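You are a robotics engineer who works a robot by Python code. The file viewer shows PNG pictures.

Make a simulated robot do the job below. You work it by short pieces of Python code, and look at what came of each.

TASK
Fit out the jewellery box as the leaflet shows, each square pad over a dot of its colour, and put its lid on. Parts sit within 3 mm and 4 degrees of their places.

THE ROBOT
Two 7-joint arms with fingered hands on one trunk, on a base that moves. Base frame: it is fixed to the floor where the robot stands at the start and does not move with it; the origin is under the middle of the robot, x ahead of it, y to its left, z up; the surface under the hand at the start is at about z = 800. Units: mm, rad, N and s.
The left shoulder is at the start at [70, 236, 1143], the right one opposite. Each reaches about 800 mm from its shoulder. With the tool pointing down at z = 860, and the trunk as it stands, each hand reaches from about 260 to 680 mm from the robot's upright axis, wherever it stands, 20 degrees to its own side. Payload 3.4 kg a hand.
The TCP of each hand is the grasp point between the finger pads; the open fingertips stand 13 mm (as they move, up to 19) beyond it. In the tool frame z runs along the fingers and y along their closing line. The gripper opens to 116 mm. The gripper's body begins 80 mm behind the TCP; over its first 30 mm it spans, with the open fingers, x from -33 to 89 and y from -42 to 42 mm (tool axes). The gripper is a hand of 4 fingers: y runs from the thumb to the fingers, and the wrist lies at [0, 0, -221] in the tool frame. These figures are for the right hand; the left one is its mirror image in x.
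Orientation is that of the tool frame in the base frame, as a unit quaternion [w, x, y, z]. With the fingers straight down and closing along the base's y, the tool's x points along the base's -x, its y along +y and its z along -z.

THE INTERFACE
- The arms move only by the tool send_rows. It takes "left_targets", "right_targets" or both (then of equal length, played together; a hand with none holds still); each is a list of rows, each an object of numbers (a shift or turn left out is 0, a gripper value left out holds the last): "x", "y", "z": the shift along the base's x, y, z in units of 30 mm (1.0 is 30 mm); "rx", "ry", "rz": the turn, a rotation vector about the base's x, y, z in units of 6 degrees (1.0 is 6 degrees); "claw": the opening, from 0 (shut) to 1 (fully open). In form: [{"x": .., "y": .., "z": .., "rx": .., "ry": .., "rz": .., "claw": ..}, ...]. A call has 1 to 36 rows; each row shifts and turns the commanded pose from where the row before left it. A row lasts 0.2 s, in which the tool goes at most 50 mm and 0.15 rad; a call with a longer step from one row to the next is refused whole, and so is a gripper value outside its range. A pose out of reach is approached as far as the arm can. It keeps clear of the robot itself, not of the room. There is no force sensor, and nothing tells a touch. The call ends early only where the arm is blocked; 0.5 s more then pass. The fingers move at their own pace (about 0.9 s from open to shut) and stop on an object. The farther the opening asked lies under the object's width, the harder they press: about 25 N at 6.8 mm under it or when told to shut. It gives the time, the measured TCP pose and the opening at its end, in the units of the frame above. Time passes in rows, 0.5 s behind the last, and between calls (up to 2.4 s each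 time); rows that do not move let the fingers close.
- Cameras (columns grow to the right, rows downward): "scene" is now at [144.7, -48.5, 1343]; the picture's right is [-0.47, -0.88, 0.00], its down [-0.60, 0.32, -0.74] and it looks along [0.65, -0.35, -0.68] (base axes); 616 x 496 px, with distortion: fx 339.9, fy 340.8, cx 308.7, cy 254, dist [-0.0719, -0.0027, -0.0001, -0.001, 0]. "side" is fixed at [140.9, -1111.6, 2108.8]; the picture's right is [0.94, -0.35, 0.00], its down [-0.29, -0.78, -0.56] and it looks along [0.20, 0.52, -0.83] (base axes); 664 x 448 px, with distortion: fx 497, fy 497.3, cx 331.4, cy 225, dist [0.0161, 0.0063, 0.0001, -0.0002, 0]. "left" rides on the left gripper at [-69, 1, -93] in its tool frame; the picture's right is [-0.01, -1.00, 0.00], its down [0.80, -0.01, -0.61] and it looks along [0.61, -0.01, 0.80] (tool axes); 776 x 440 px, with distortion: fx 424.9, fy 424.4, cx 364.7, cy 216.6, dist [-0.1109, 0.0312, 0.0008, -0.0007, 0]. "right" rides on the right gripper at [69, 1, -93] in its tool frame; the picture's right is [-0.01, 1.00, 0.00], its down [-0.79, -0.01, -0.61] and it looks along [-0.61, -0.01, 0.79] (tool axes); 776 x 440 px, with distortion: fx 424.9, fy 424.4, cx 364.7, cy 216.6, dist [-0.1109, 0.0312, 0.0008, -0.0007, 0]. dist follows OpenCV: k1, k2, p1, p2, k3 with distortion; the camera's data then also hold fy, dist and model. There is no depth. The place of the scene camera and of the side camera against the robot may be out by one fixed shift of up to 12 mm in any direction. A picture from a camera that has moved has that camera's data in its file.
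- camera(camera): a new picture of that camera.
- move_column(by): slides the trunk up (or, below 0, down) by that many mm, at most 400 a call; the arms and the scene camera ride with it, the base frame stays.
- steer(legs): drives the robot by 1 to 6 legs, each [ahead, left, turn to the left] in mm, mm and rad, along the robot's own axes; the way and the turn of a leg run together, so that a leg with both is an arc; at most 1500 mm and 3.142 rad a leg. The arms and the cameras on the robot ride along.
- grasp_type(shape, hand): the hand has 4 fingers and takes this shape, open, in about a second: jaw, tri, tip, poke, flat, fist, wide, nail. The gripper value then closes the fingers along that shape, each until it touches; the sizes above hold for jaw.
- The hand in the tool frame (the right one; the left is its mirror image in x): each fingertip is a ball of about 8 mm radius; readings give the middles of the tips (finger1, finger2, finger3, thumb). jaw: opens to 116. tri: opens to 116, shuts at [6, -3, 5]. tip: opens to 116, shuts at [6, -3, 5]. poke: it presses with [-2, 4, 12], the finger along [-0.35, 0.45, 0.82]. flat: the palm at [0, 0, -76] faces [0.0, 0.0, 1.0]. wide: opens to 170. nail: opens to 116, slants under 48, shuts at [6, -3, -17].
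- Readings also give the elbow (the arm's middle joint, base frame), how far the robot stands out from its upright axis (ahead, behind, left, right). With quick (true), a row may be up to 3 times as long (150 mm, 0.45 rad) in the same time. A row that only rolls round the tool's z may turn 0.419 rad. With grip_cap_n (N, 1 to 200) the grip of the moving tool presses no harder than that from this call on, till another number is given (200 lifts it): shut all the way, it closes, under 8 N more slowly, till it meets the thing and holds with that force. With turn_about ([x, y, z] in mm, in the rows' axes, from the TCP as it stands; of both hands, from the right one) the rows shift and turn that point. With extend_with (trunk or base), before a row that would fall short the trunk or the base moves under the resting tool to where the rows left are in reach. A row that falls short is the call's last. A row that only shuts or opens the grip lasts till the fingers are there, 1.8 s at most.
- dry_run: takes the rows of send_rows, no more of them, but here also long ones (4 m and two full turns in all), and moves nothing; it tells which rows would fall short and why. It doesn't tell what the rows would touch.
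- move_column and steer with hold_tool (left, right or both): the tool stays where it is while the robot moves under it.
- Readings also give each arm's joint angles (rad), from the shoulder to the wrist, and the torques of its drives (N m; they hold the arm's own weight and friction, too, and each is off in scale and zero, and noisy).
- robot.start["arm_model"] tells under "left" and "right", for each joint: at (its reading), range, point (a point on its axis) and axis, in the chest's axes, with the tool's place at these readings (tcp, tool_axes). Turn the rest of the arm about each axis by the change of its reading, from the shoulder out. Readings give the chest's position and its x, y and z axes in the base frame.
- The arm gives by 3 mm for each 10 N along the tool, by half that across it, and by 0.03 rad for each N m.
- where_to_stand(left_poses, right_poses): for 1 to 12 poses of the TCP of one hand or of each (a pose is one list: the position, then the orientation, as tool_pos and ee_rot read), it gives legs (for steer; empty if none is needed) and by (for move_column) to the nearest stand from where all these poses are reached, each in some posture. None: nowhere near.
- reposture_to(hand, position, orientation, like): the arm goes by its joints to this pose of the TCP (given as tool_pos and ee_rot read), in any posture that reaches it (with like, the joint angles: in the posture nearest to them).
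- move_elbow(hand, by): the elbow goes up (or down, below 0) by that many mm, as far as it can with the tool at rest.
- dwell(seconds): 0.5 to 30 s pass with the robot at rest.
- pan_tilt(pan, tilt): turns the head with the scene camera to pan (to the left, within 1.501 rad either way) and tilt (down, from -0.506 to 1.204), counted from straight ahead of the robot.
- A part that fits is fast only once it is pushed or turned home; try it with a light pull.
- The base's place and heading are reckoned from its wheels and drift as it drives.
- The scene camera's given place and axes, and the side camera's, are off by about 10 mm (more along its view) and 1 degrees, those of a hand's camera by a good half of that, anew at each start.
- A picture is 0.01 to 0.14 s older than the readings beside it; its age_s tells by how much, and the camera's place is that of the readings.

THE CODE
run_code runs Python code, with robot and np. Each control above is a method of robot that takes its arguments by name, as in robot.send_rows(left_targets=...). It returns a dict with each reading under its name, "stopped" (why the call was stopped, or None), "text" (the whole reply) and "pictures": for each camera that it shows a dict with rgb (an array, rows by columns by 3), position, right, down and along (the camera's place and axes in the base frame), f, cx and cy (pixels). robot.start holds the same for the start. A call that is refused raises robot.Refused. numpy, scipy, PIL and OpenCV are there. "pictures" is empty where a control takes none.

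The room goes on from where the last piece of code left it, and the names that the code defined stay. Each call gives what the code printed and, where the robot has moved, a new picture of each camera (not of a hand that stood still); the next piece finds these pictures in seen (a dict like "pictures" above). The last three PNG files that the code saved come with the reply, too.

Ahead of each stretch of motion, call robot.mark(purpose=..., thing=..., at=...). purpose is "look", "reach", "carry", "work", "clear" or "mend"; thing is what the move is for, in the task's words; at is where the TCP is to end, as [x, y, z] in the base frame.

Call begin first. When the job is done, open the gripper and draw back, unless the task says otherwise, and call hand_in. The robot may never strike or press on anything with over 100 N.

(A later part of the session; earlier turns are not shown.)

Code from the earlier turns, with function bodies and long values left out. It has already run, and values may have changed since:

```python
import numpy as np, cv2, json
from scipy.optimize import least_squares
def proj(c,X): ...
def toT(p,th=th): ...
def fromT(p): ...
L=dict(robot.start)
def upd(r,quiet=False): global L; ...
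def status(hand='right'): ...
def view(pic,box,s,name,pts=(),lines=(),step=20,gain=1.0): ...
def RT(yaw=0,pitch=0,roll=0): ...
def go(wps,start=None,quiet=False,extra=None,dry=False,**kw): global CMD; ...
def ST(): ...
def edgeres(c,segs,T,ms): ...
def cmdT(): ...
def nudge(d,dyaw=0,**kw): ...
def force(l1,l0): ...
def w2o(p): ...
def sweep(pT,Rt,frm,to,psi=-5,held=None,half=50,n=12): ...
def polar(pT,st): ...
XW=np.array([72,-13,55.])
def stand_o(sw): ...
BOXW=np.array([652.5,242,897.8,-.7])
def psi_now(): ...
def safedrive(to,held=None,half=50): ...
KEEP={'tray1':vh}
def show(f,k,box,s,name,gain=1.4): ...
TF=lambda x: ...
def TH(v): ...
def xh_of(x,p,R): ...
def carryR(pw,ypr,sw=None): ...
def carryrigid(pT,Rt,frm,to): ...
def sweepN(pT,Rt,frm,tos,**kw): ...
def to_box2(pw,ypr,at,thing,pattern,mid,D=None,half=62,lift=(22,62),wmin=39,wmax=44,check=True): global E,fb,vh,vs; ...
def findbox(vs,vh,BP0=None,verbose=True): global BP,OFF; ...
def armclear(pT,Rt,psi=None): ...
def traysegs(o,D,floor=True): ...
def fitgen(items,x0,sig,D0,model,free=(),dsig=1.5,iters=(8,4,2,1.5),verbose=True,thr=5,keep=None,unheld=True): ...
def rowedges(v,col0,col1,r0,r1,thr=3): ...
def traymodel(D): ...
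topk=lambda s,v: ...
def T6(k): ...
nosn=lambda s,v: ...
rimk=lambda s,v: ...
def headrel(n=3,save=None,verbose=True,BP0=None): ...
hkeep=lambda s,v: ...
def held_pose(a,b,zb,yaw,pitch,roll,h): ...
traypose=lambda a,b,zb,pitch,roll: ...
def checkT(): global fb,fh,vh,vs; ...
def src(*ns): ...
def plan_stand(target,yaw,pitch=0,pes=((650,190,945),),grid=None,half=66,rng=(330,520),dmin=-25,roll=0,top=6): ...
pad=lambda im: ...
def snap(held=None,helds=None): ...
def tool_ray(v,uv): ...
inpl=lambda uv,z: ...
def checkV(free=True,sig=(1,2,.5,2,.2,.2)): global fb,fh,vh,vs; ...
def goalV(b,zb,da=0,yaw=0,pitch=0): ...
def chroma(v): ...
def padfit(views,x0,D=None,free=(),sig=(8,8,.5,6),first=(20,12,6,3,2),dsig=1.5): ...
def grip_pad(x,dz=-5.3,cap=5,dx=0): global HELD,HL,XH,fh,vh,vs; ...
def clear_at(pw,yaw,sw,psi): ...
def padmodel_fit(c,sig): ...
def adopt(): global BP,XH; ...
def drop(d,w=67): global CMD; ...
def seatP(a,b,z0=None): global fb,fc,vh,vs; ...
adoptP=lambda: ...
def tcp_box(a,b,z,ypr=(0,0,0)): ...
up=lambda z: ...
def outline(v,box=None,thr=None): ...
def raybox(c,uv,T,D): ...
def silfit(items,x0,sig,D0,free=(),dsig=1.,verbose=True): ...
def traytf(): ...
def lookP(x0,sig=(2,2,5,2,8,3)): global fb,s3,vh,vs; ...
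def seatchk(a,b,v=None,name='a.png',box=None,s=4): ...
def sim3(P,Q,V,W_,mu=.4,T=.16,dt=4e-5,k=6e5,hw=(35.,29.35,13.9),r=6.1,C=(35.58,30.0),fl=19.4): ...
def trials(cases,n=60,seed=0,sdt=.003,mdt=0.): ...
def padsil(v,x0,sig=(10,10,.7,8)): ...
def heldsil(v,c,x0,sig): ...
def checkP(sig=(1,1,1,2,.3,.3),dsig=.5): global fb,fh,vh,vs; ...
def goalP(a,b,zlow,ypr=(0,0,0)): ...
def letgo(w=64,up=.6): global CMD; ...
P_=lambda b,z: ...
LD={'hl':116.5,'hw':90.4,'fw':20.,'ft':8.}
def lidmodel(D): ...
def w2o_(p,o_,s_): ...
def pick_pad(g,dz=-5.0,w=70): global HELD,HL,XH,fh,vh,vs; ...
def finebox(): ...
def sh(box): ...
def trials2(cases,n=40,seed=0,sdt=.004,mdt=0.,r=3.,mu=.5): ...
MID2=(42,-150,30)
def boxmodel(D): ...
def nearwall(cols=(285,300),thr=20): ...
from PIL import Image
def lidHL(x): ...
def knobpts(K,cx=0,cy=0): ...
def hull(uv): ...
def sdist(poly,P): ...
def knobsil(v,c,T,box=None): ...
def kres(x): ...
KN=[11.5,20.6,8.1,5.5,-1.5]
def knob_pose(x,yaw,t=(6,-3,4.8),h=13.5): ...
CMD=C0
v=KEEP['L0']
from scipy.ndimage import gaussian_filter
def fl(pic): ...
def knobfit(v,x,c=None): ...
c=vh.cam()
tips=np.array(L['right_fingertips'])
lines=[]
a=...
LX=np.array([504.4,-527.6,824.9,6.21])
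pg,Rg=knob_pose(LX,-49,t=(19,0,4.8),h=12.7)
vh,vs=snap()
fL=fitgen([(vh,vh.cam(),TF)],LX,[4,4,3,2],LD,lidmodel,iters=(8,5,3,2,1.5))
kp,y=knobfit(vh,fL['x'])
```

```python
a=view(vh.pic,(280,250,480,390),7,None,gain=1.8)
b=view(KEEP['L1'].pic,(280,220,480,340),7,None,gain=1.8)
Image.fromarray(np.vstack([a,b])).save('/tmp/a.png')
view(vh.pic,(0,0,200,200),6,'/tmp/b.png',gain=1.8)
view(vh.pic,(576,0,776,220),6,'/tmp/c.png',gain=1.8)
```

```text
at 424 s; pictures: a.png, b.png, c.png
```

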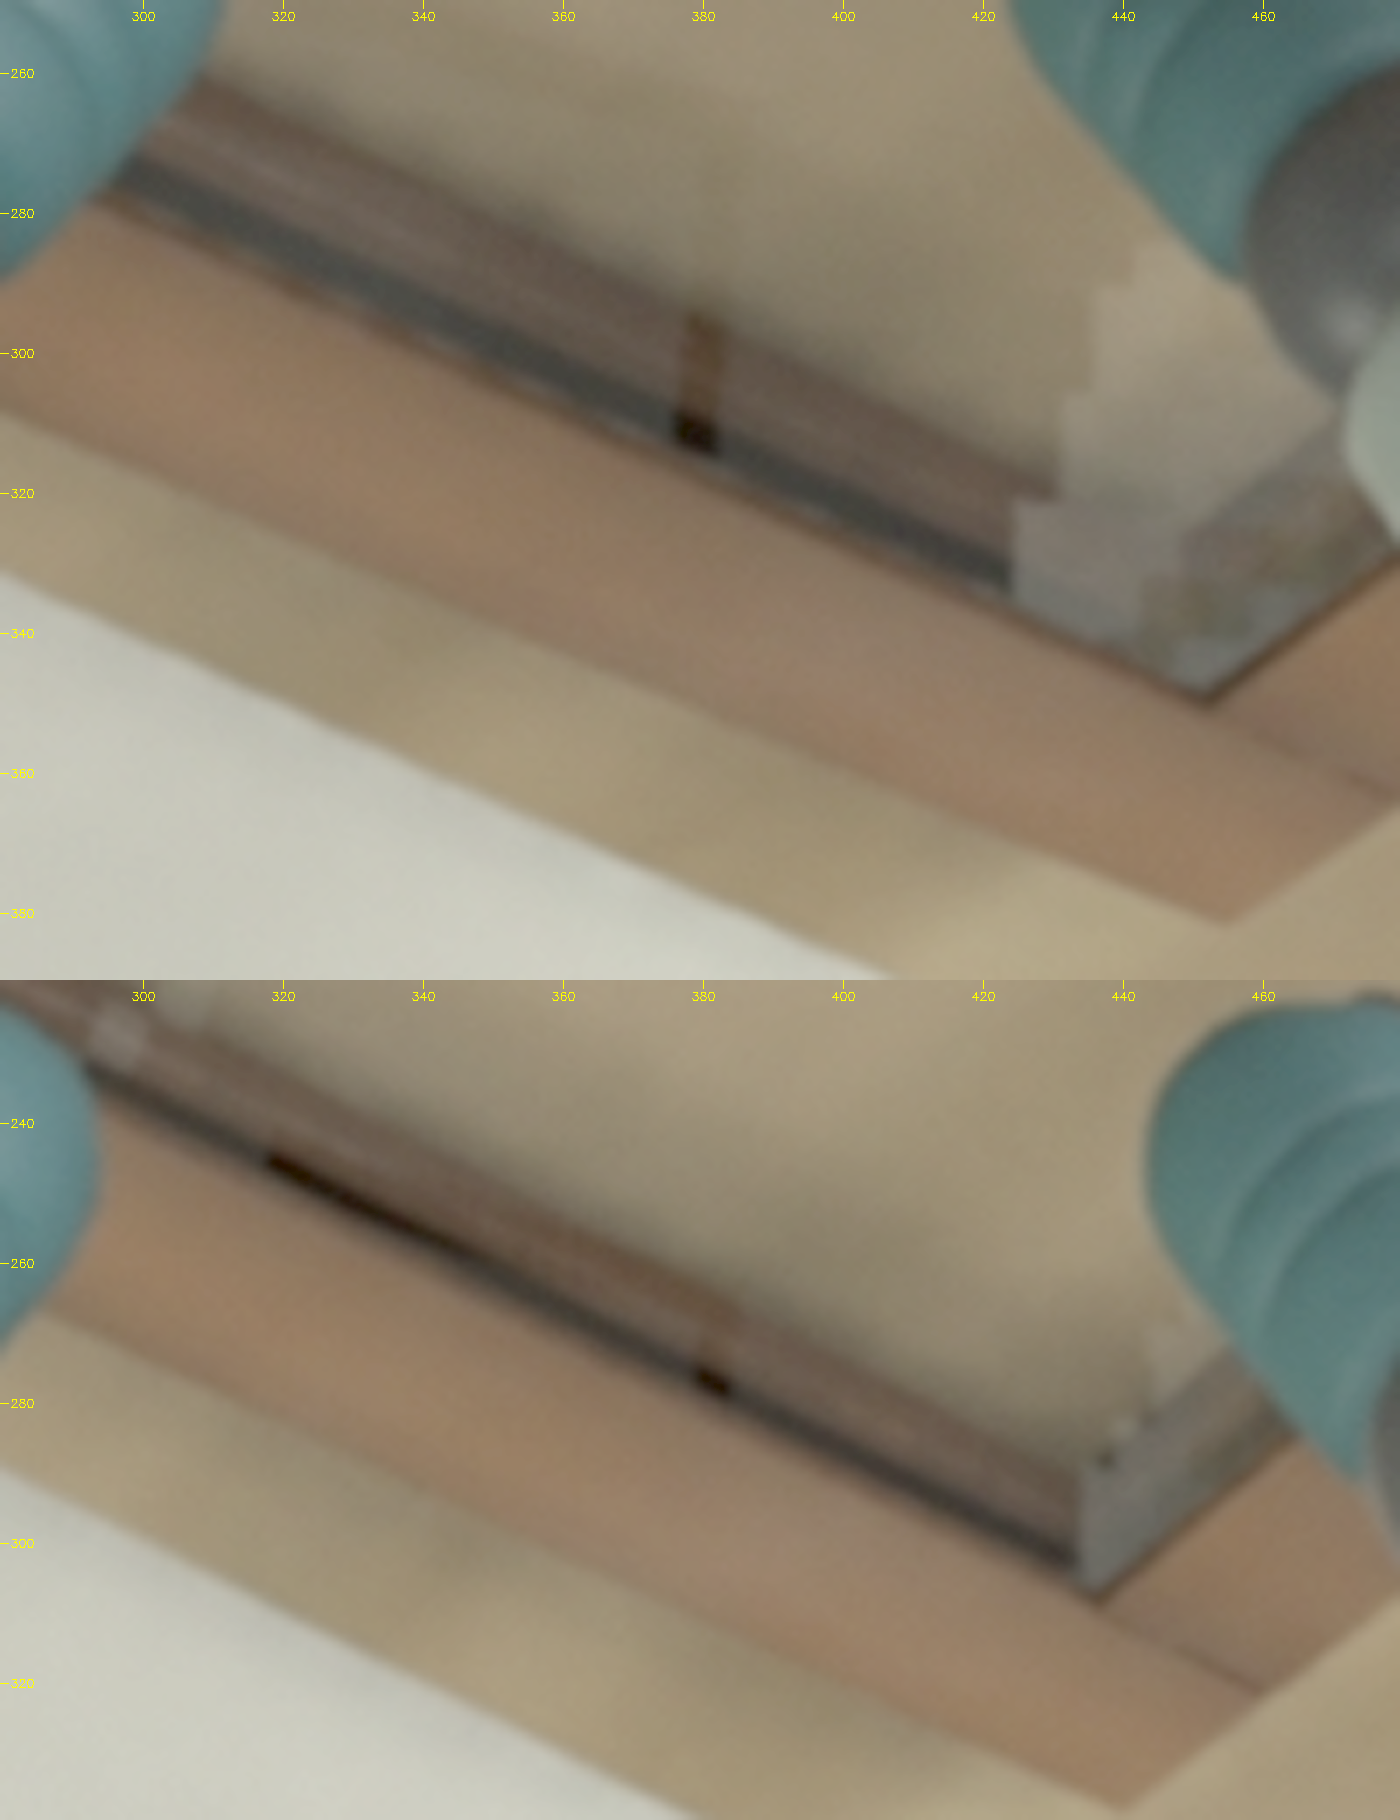

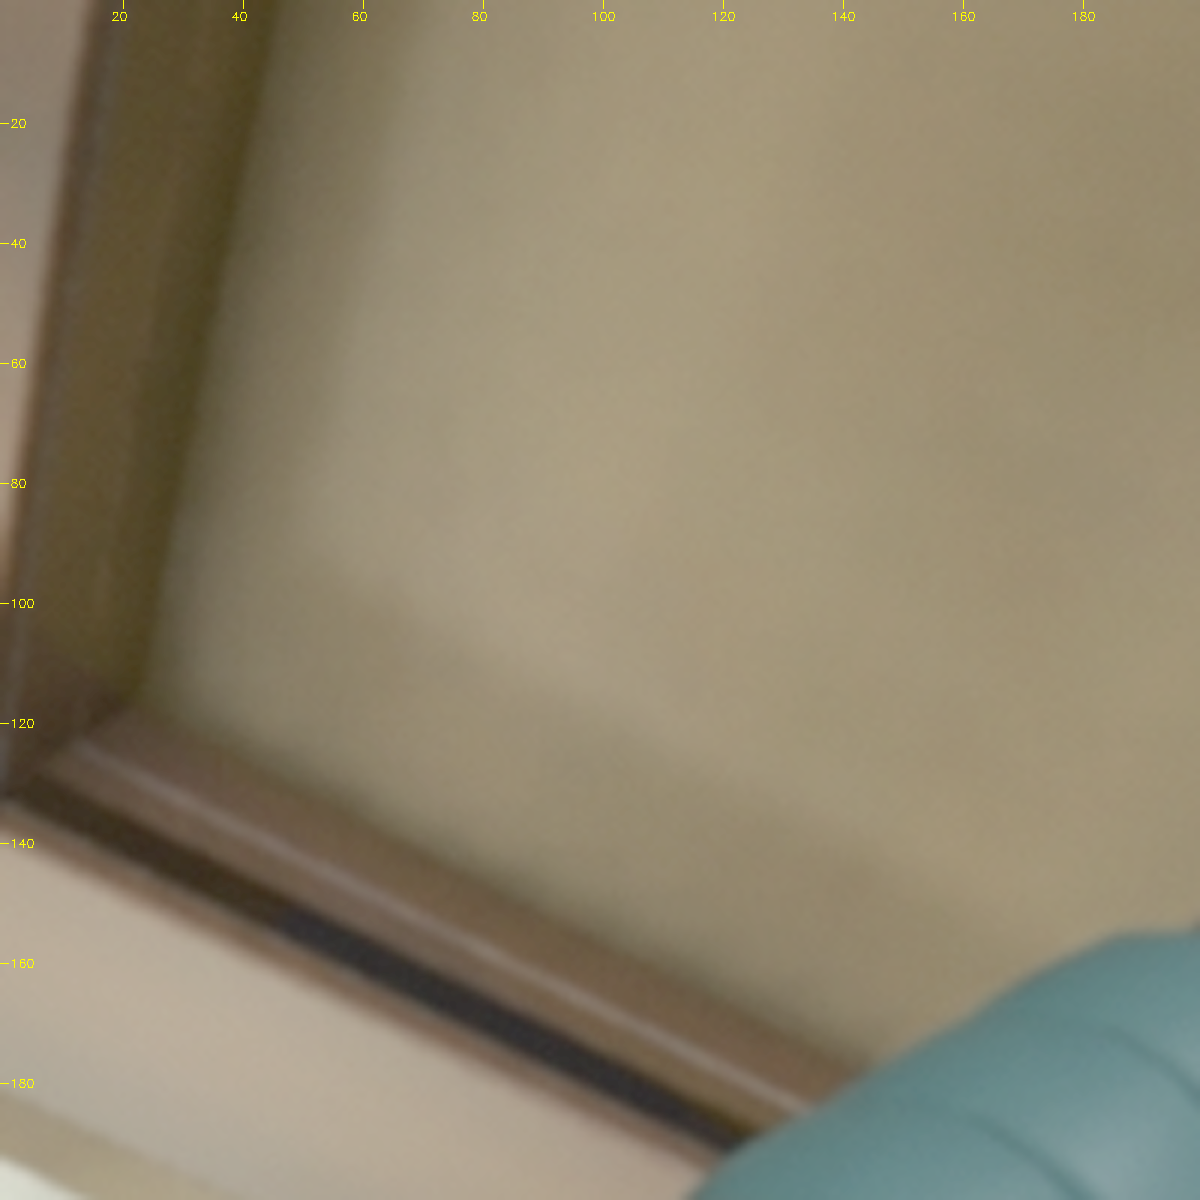

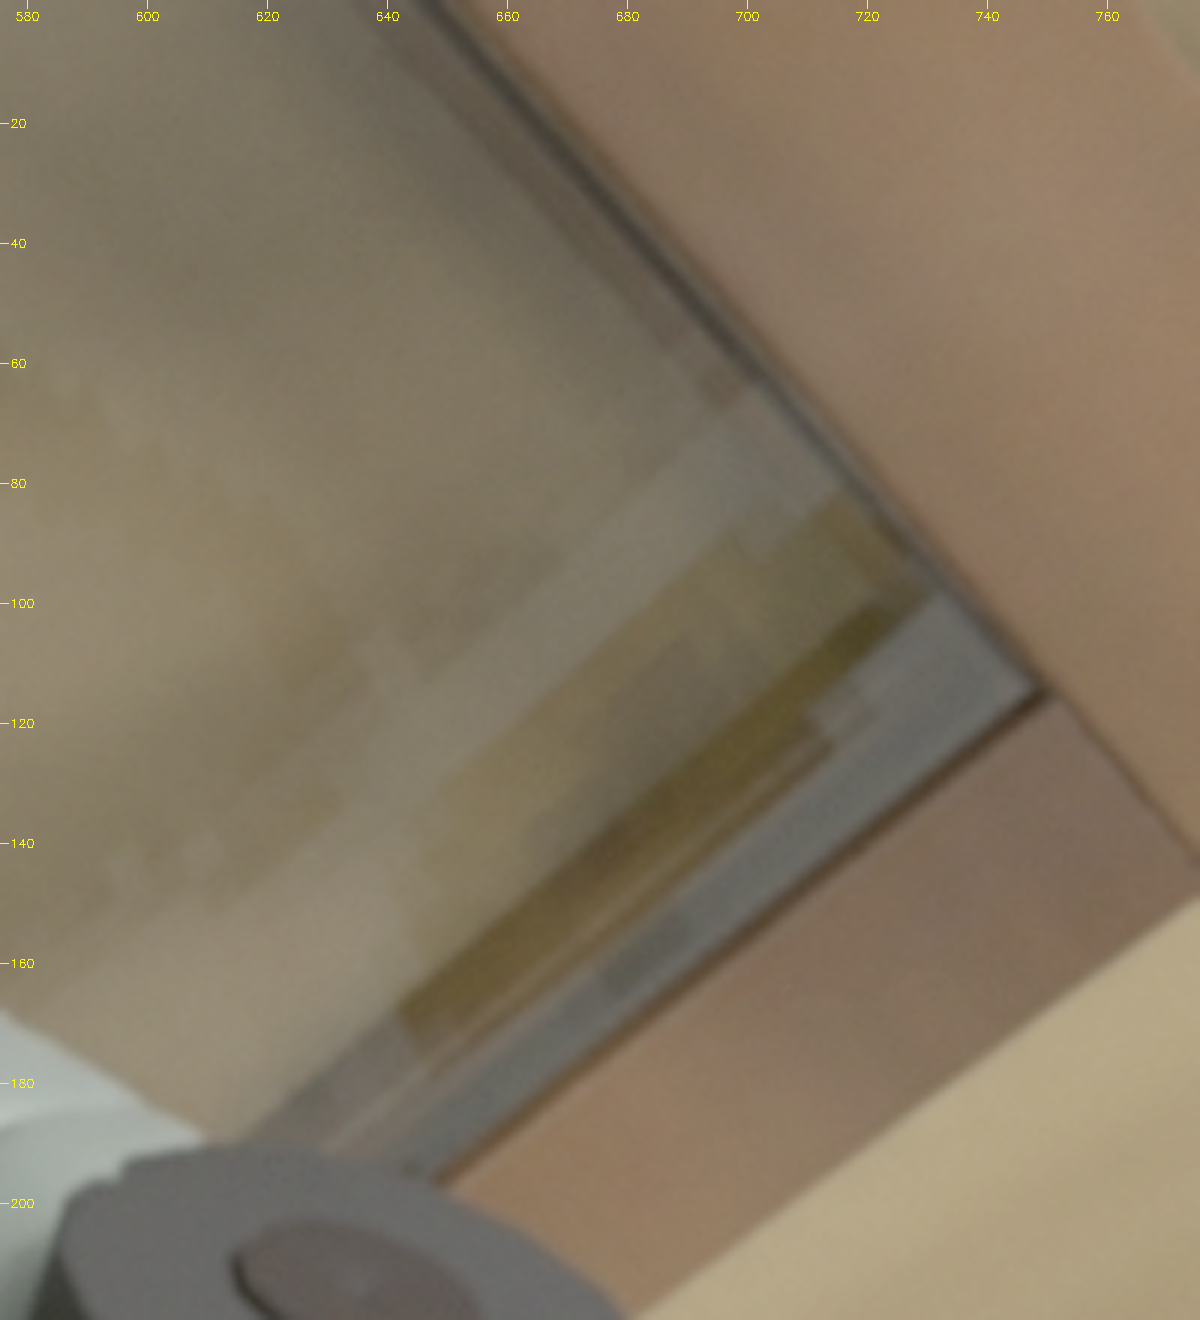

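```python
L0=dict(L); d=fromT([-0.9,0,0])/30
r=upd(robot.send_rows(right_targets=[{'x':float(d[0]),'y':float(d[1]),'claw':0.},{'claw':0.},{'claw':0.}],grip_cap_n=18),True); CMD=(CMD[0]+d*30,CMD[1]); status()
print(L['right_fingertips'],force(L,L0))
vh,vs=snap(); KEEP['L3']=vh
fL=fitgen([(vh,vh.cam(),TF)],[503.4,-527.5,824.6,6.4],[4,4,3,2],LD,lidmodel,iters=(8,5,3,2,1.5))
XH=xh_of(fL['x'],cmdT(),CMD[1]); print(XH)
view(vh.pic,(240,60,500,300),5,'/tmp/a.png',gain=1.3)
```

```text
t 425.9 right T [ 514.9 -541.8  841.3] ypr [-49.3   0.2  -0.1] w 12.6 elbowT [ 229.8 -622.  1148.8] q [1.059, 1.033, -1.344, 1.37, 1.361, -1.312, -0.344] base [-59.6, -163.3, -0.325] chest z 1222.8
[[19.5, 18.1, 5.3], [-18.2, 4.2, 5.2], [-19.1, -6.4, 4.2], [19.1, -17.8, 3.6]] (array([ 0.1, -0.4, -0.9]), [0.11, 0.1, 0.07])
fit [503.63, -527.56, 824.46, 6.38] {} [191] [0.21]
[18.9  0.1 17.9 55.4  0.   0. ]
at 426 s; pictures: scene, right, side, a.png
```

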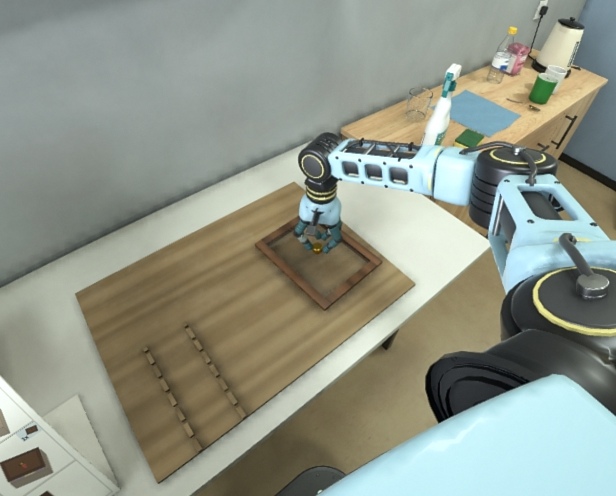

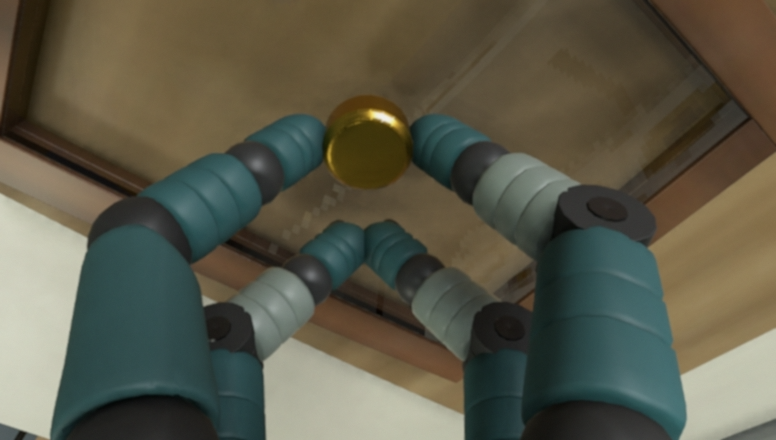

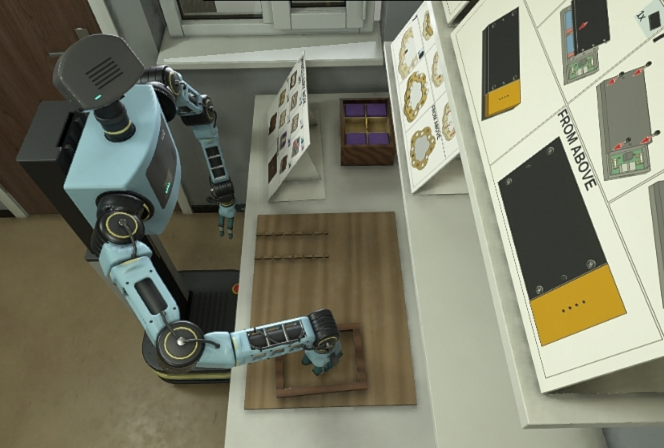

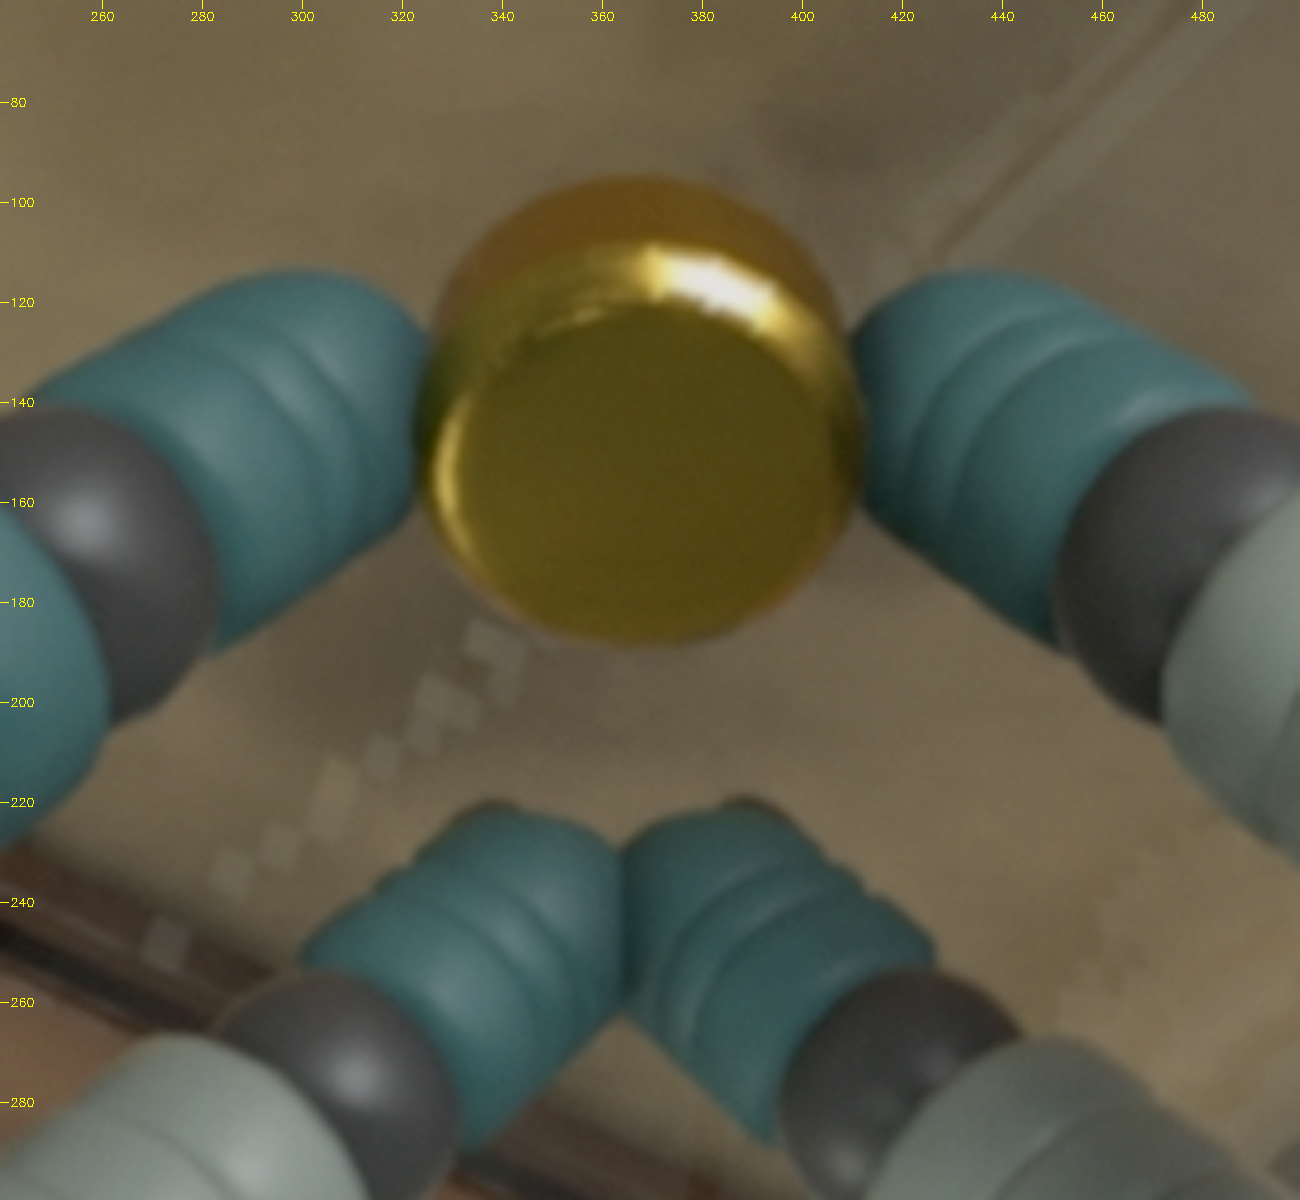

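```python
robot.mark(purpose='carry',thing='lid',at=[float(q) for q in fromT(w2o((662,250,925)))])
L0=dict(L); XH0=XH.copy()
nudge([0,0,16],v=7)
print(force(L,L0))
vh,vs=snap(); KEEP['L4']=vh
def lidheld(v,x0,iters=(10,6,3,2,1.5),sig=(2,2,2,3,4,4),verbose=True):
    return fitgen([(v,v.cam(),TH(v))],x0,list(sig),LD,lidmodel,iters=iters,verbose=verbose,keep=lambda s,v:s[0][2]==0 and s[1][2]==0)
fh=lidheld(vh,XH0); XH=fh['x']
show(fh,0,(0,0,776,440),2,'/tmp/a.png',1.4)
```

```text
t 427.2 right T [ 514.2 -542.7  857.8] ypr [-49.3   0.   -0.2] w 14.1 elbowT [ 227.4 -625.2 1151.8] q [1.079, 1.056, -1.33, 1.407, 1.367, -1.349, -0.332] base [-59.6, -163.3, -0.325] chest z 1223.8
  err [-1.7 -0.8 -0.6] tips [[18.6, 16.9, 3.6], [-19.1, 2.8, 4.6], [-18.7, -6.1, 4.2], [19.6, -17.3, 3.7]]
(array([-1.7,  0.3, -1.9]), [-0.07, -0.64, -0.04])
fit [17.58, -1.25, 17.94, 54.81, 0.33, 0.16] {} [178] [0.17]
at 427 s; pictures: scene, right, side, a.png
```

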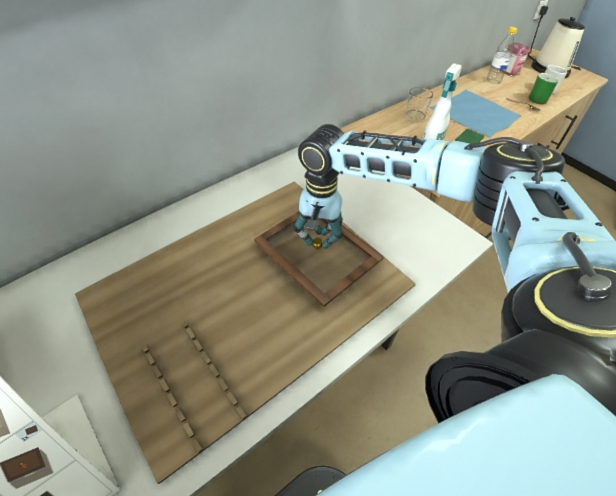

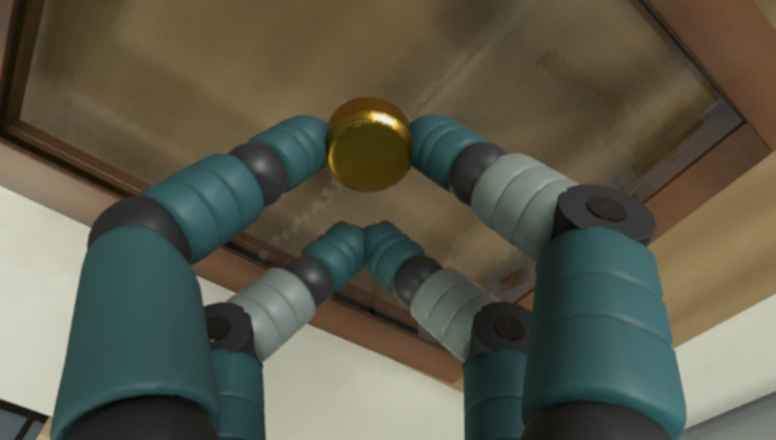

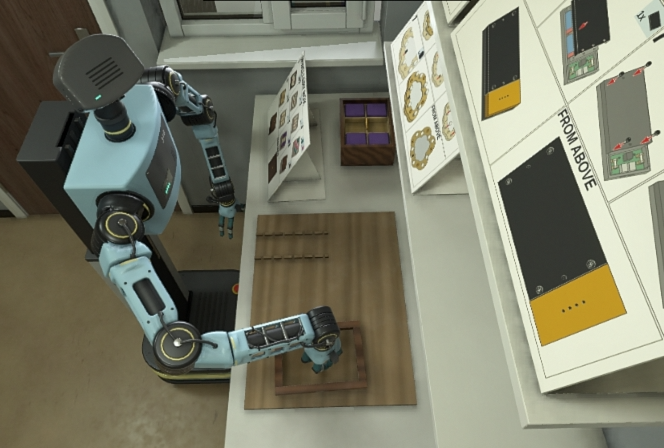

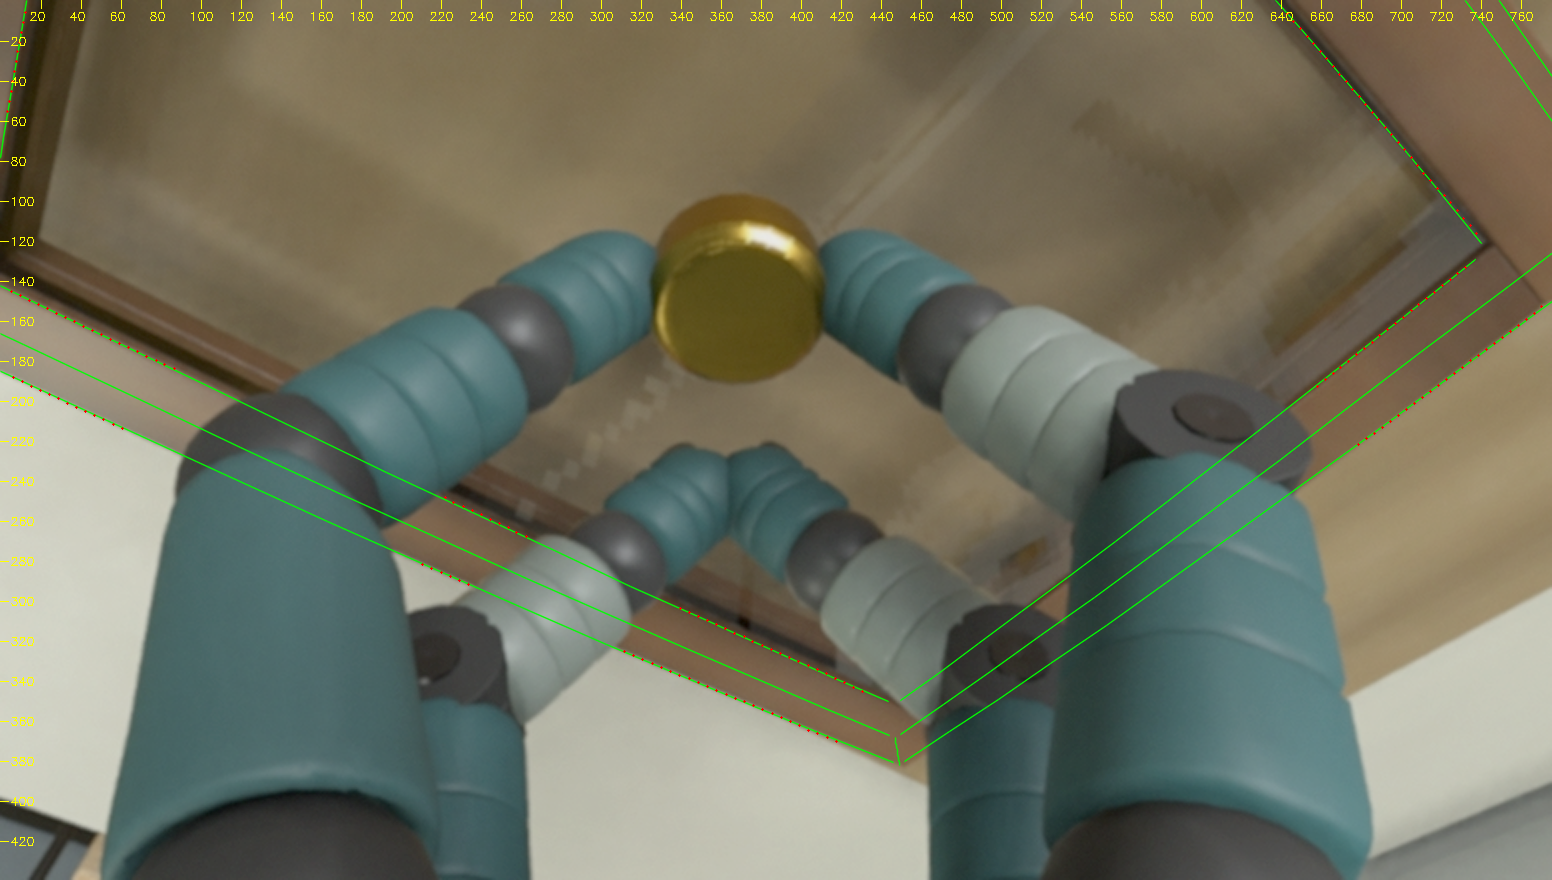

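```python
def track(v0,v1,box):
    x0,y0,x1,y1=box; a=cv2.cvtColor(v0.pic['rgb'],cv2.COLOR_RGB2LAB)[y0:y1,x0:x1].astype(np.float32); b=cv2.cvtColor(v1.pic['rgb'],cv2.COLOR_RGB2LAB)[y0:y1,x0:x1].astype(np.float32)
    return a,b
def blob(v,kind):
    a=cv2.resize(np.ascontiguousarray(v.pic['rgb'][80:210,270:470]),None,fx=4,fy=4,interpolation=cv2.INTER_CUBIC).astype(float)
    if kind=='knob':
        m=(a[...,2]/(a[...,0]+1)<.4).astype(np.uint8); cs,_=cv2.findContours(m,cv2.RETR_EXTERNAL,cv2.CHAIN_APPROX_NONE); cc=cv2.convexHull(max(cs,key=cv2.contourArea)); M=cv2.moments(cc)
        return np.round([M['m10']/M['m00']/4+270,M['m01']/M['m00']/4+80,np.sqrt(M['m00']/np.pi)/4],2).tolist()
    m=(a[...,2]-a[...,0]>0); out=[]
    for c0,c1 in((290,310),(428,448)):
        s=m[:,(c0-270)*4:(c1-270)*4]; out.append(round(float(np.mean(np.argmax(s,0))/4+80),2))
    return out
v5,_=snap()
for k,v in(('L2',KEEP['L2']),('L3',KEEP['L3']),('L4',KEEP['L4']),('now',v5)): print(k,blob(v,'knob'),blob(v,'tips'))
print(L['time'] if 'time' in L else [k for k in L])
a=view(KEEP['L3'].pic,(270,80,470,210),6,None,gain=1.3); b=view(v5.pic,(270,80,470,210),6,None,gain=1.3); Image.fromarray(np.vstack([a,b])).save('/tmp/a.png')
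lidheld(KEEP['L3'],XH0); lidheld(v5,XH0)
```

```text
L2 [364.9, 139.85, 46.49] [107.19, 105.5]
L3 [367.72, 142.59, 46.19] [114.78, 114.46]
L4 [368.64, 144.58, 45.97] [116.43, 115.55]
now [368.63, 144.56, 45.83] [116.4, 115.54]
['stopped', 'text', 'clock', 'left_tool_pos', 'left_ee_rot', 'left_grip_width', 'left_shape', 'left_fingertips', 'left_joint angles', 'left_joint torques', 'left_elbow', 'right_tool_pos', 'right_ee_rot', 'right_grip_width', 'right_shape', 'right_fingertips', 'right_joint angles', 'right_joint torques', 'right_elbow', 'trunk travel left (down, up)', 'robot x, y, heading', 'stands out', 'chest position', 'chest axes', 'head pan, tilt', 'pictures', 'arm_model', "left joints allow a turn about the tool's z of", "right joints allow a turn about the tool's z of"]
fit [18.96, 0.11, 18.07, 55.64, -0.4, -0.26] {} [192] [0.16]
fit [17.58, -1.22, 17.93, 54.79, 0.34, 0.16] {} [177] [0.18]
at 427 s; pictures: a.png
```

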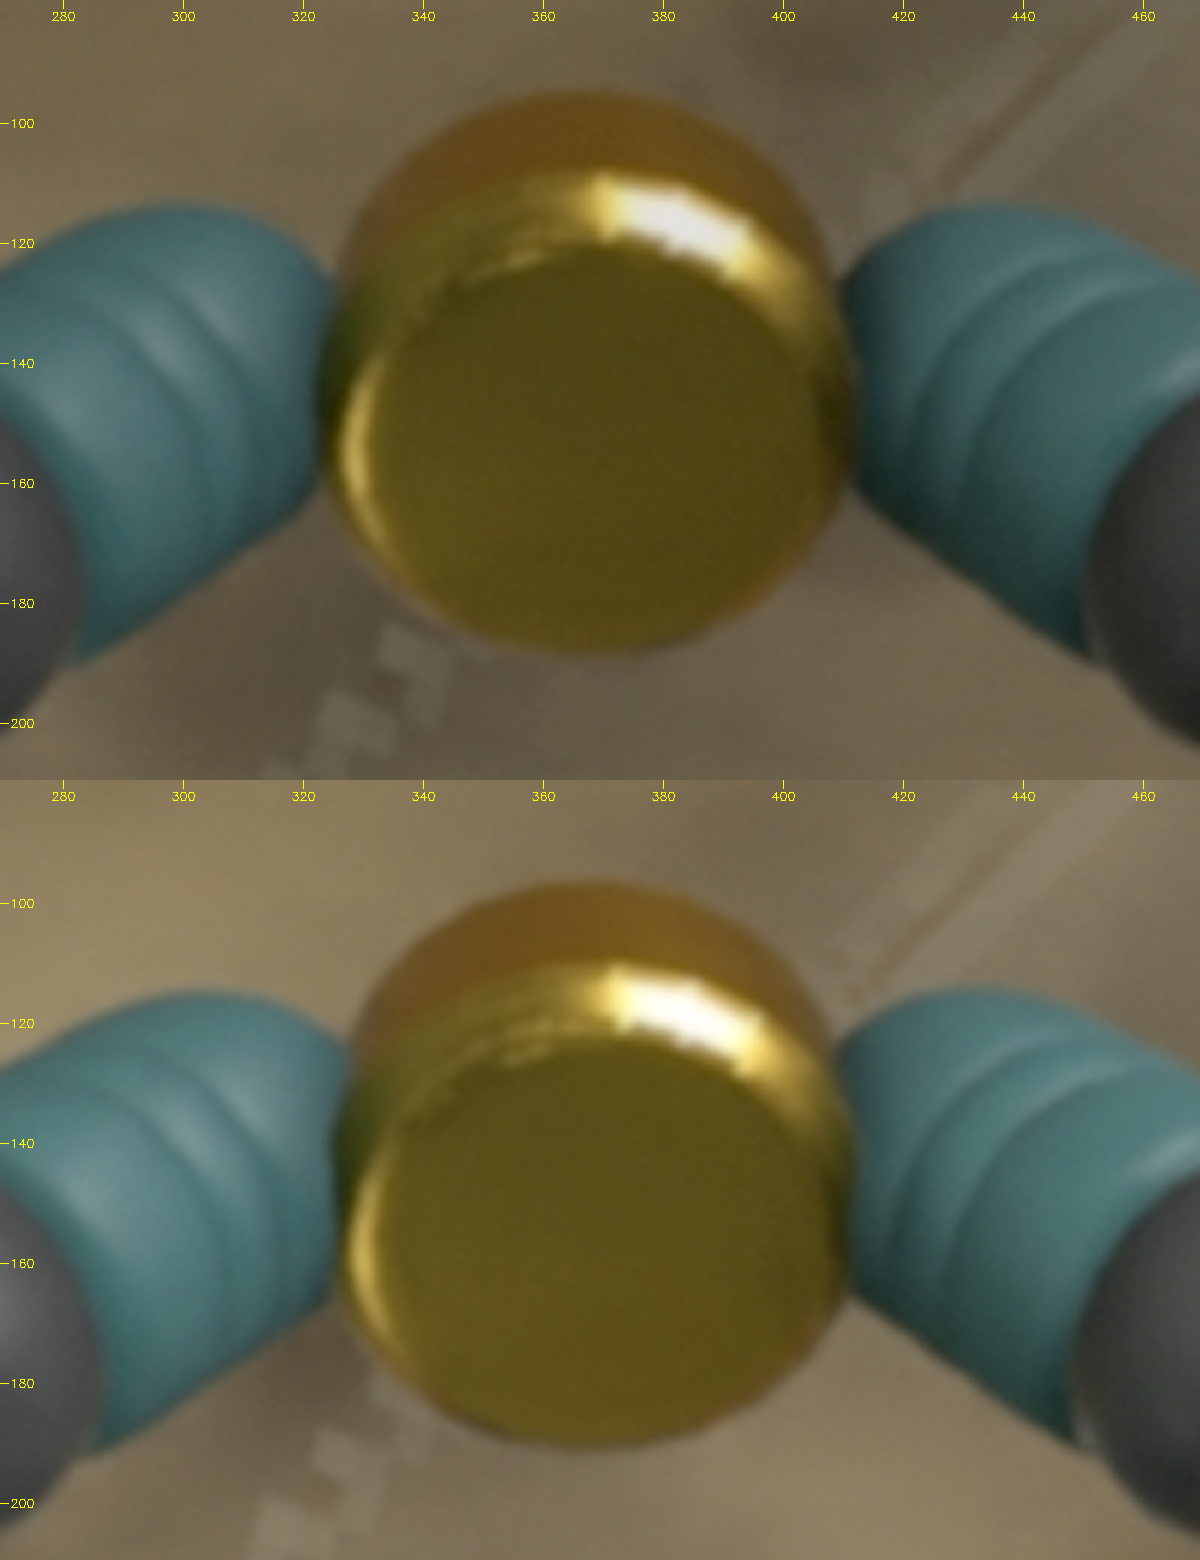

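```python
def knobc(v):
    a=cv2.resize(np.ascontiguousarray(v.pic['rgb'][70:220,290:450]),None,fx=4,fy=4,interpolation=cv2.INTER_CUBIC).astype(float)
    return a
def knobedge(v,c,T):
    """outline points of the knob's head, searched along the model's normals"""
    h,_=knobpts(KN); H=hull(proj(c,h@T[0].T+T[1])); ce=H.mean(0); P=[]
    from scipy.ndimage import map_coordinates
    s_=v.im[...,2]/(v.im[...,0]+1)
    for a in np.radians(np.arange(0,360,6)):
        if abs(np.cos(a))>.86: continue
        d=np.array([np.cos(a),np.sin(a)]); rr=np.arange(30,60,.1); r0=rr[np.argmin(np.abs(sdist(H,ce+rr[:,None]*d)))]
        t=r0+np.arange(-4,4.01,.1); q=ce+t[:,None]*d; f=map_coordinates(s_,[q[:,1],q[:,0]],order=1); g=np.gradient(gaussian_filter(f,5)); k=np.argmax(g[5:-5])+5
        if g[k]>.004: P.append(q[k])
    return np.array(P)
def lidfit(v,x0,D=None,verbose=True,Tf=None,sig=(3,3,3,3,4,4)):
    D=LD if D is None else D; c=v.cam(); Tf=TH(v) if Tf is None else Tf
    f=fitgen([(v,c,Tf)],x0,list(np.minimum(sig,[1,1,1,3,3,3][:len(sig)])),D,lidmodel,iters=(10,6,3,2,1.5),verbose=False,keep=lambda s,v:s[0][2]==0 and s[1][2]==0)
    x=f['x']; S=f['S'][0]; ms=f['MS'][0]; h,_=knobpts(KN)
    for it in range(2):
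        P=knobedge(v,c,Tf(x))
        def res(y):
            T=Tf(y[:-1]); return np.r_[edgeres(c,S,T,ms),1.5*(sdist(hull(proj(c,h@T[0].T+T[1])),P)-y[-1]),(y[:-1]-x0)/sig*.5,y[-1]*2]
        y=least_squares(res,np.r_[x,0],loss='cauchy',f_scale=.5).x; x=y[:-1]
    rr=res(y); f['x']=x
    if verbose: print('lid',x.round(2).tolist(),'knob',round(y[-1],2),len(ms),len(P),np.median(np.abs(rr[:len(ms)])).round(2),np.median(np.abs(rr[len(ms):len(ms)+len(P)])/1.5).round(2))
    return f
for k in('L3','L4'): fh=lidfit(KEEP[k],XH0)
fh=lidfit(v5,XH0); XH=fh['x']
HL=lidHL(XH)
# lid's long axis along v at the box: hand yaw and TCP over the box centre
yawB=BOXW[3]+90-XH[3]; Rb_=RT(yawB); pB=toT(fromT([BOXW[0],BOXW[1],BOXW[2]+8.5])-Rb_@XH[:3]); print(yawB,pB)
for pw in [(668,252,965),(655,245,965),(645,238,965)]:
    pc,Rc=carryR(pw,(yawB,0,0)); print(pw,pc.round(),polar(pc,ST()),sweep(pc,Rc,ST(),stand_o(XW),psi=psi_now(),held=HL,half=50,n=25),sweepN(pc,Rc,ST(),[stand_o(MID2),stand_o(XW)],psi=psi_now(),held=HL,half=50))
print(psi_now()); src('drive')
```

```text
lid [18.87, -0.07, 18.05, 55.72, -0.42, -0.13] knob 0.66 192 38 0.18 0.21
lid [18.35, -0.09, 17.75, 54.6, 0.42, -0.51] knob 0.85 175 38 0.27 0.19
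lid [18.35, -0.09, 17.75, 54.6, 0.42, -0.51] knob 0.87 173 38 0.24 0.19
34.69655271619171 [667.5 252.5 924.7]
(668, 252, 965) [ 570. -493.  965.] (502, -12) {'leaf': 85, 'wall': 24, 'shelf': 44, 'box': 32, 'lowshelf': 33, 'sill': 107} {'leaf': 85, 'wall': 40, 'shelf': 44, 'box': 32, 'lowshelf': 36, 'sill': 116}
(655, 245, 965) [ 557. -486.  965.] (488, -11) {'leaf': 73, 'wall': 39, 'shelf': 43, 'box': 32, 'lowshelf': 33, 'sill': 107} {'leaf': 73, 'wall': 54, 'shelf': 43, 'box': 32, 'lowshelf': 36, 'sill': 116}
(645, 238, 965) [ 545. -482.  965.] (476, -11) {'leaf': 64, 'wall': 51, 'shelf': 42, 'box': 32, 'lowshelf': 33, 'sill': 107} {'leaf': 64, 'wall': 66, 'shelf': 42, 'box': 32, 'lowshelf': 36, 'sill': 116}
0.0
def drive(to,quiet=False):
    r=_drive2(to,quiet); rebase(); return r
at 427 s; pictures: none, as the robot has not moved
```

```python
pc,Rc=carryR((645,238,966),(yawB,0,0))
robot.mark(purpose='carry',thing='lid',at=[float(q) for q in fromT(w2o(pB))])
p=cmdT(); dd=(pc-p)*.12; dd[2]=0
go([(p+dd+[0,0,36],None,22),(pc,Rc,30)],blend=30,w=.10,ease=2.5)
v6,_=snap(); fh=lidfit(v6,XH); print(blob(v6,'knob'),blob(v6,'tips')); KEEP['L5']=v6
assert np.abs(fh['x'][4:]).max()<3 and np.abs(fh['x'][:3]-XH[:3]).max()<1.5
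XH=fh['x']; HL=lidHL(XH)
safedrive(stand_o(XW),held=HL,half=50)
vh,vs=snap(); KEEP['L6']=vh; KEEP['L6_s']=vs
fh=lidfit(vh,XH); print(blob(vh,'knob'),blob(vh,'tips'))
```

```text
t 429.6 right T [ 544.1 -484.7  966.1] ypr [-18.5   0.5  -0.4] w 14.1 elbowT [ 265.3 -604.  1183.3] q [1.304, 0.941, -1.293, 1.431, 1.408, -1.616, -0.745] base [-59.6, -163.3, -0.325] chest z 1224.0
  err [-1.1 -2.2  0.1] tips [[18.6, 16.9, 3.6], [-19.1, 2.8, 4.6], [-18.7, -6.1, 4.2], [19.6, -17.3, 3.7]]
lid [18.32, -0.05, 18.33, 53.51, 0.6, -0.21] knob 0.48 152 38 0.39 0.28
[369.0, 144.29, 45.42] [116.18, 115.81]
sweep {'leaf': 66, 'wall': 50, 'shelf': 45, 'box': 32, 'lowshelf': 33, 'sill': 107}
t 432.9 right T [636.5 271.4 965.6] ypr [37.5  0.4 -0.1] w 12.5 elbowT [ 579.4  -28.4 1183. ] q [1.302, 0.944, -1.292, 1.433, 1.412, -1.611, -0.749] base [67.1, -36.0, 0.659] chest z 1222.6
stand [ 75.4 -10.4  58.2]
  err [ 2.8 -0.4 -0.4]
lid [16.75, 0.51, 18.52, 55.31, -0.36, 0.23] knob -0.57 162 33 0.15 1.41
[369.24, 147.3, 45.02] [115.15, 115.66]
at 433 s; pictures: scene, right, left, side
```

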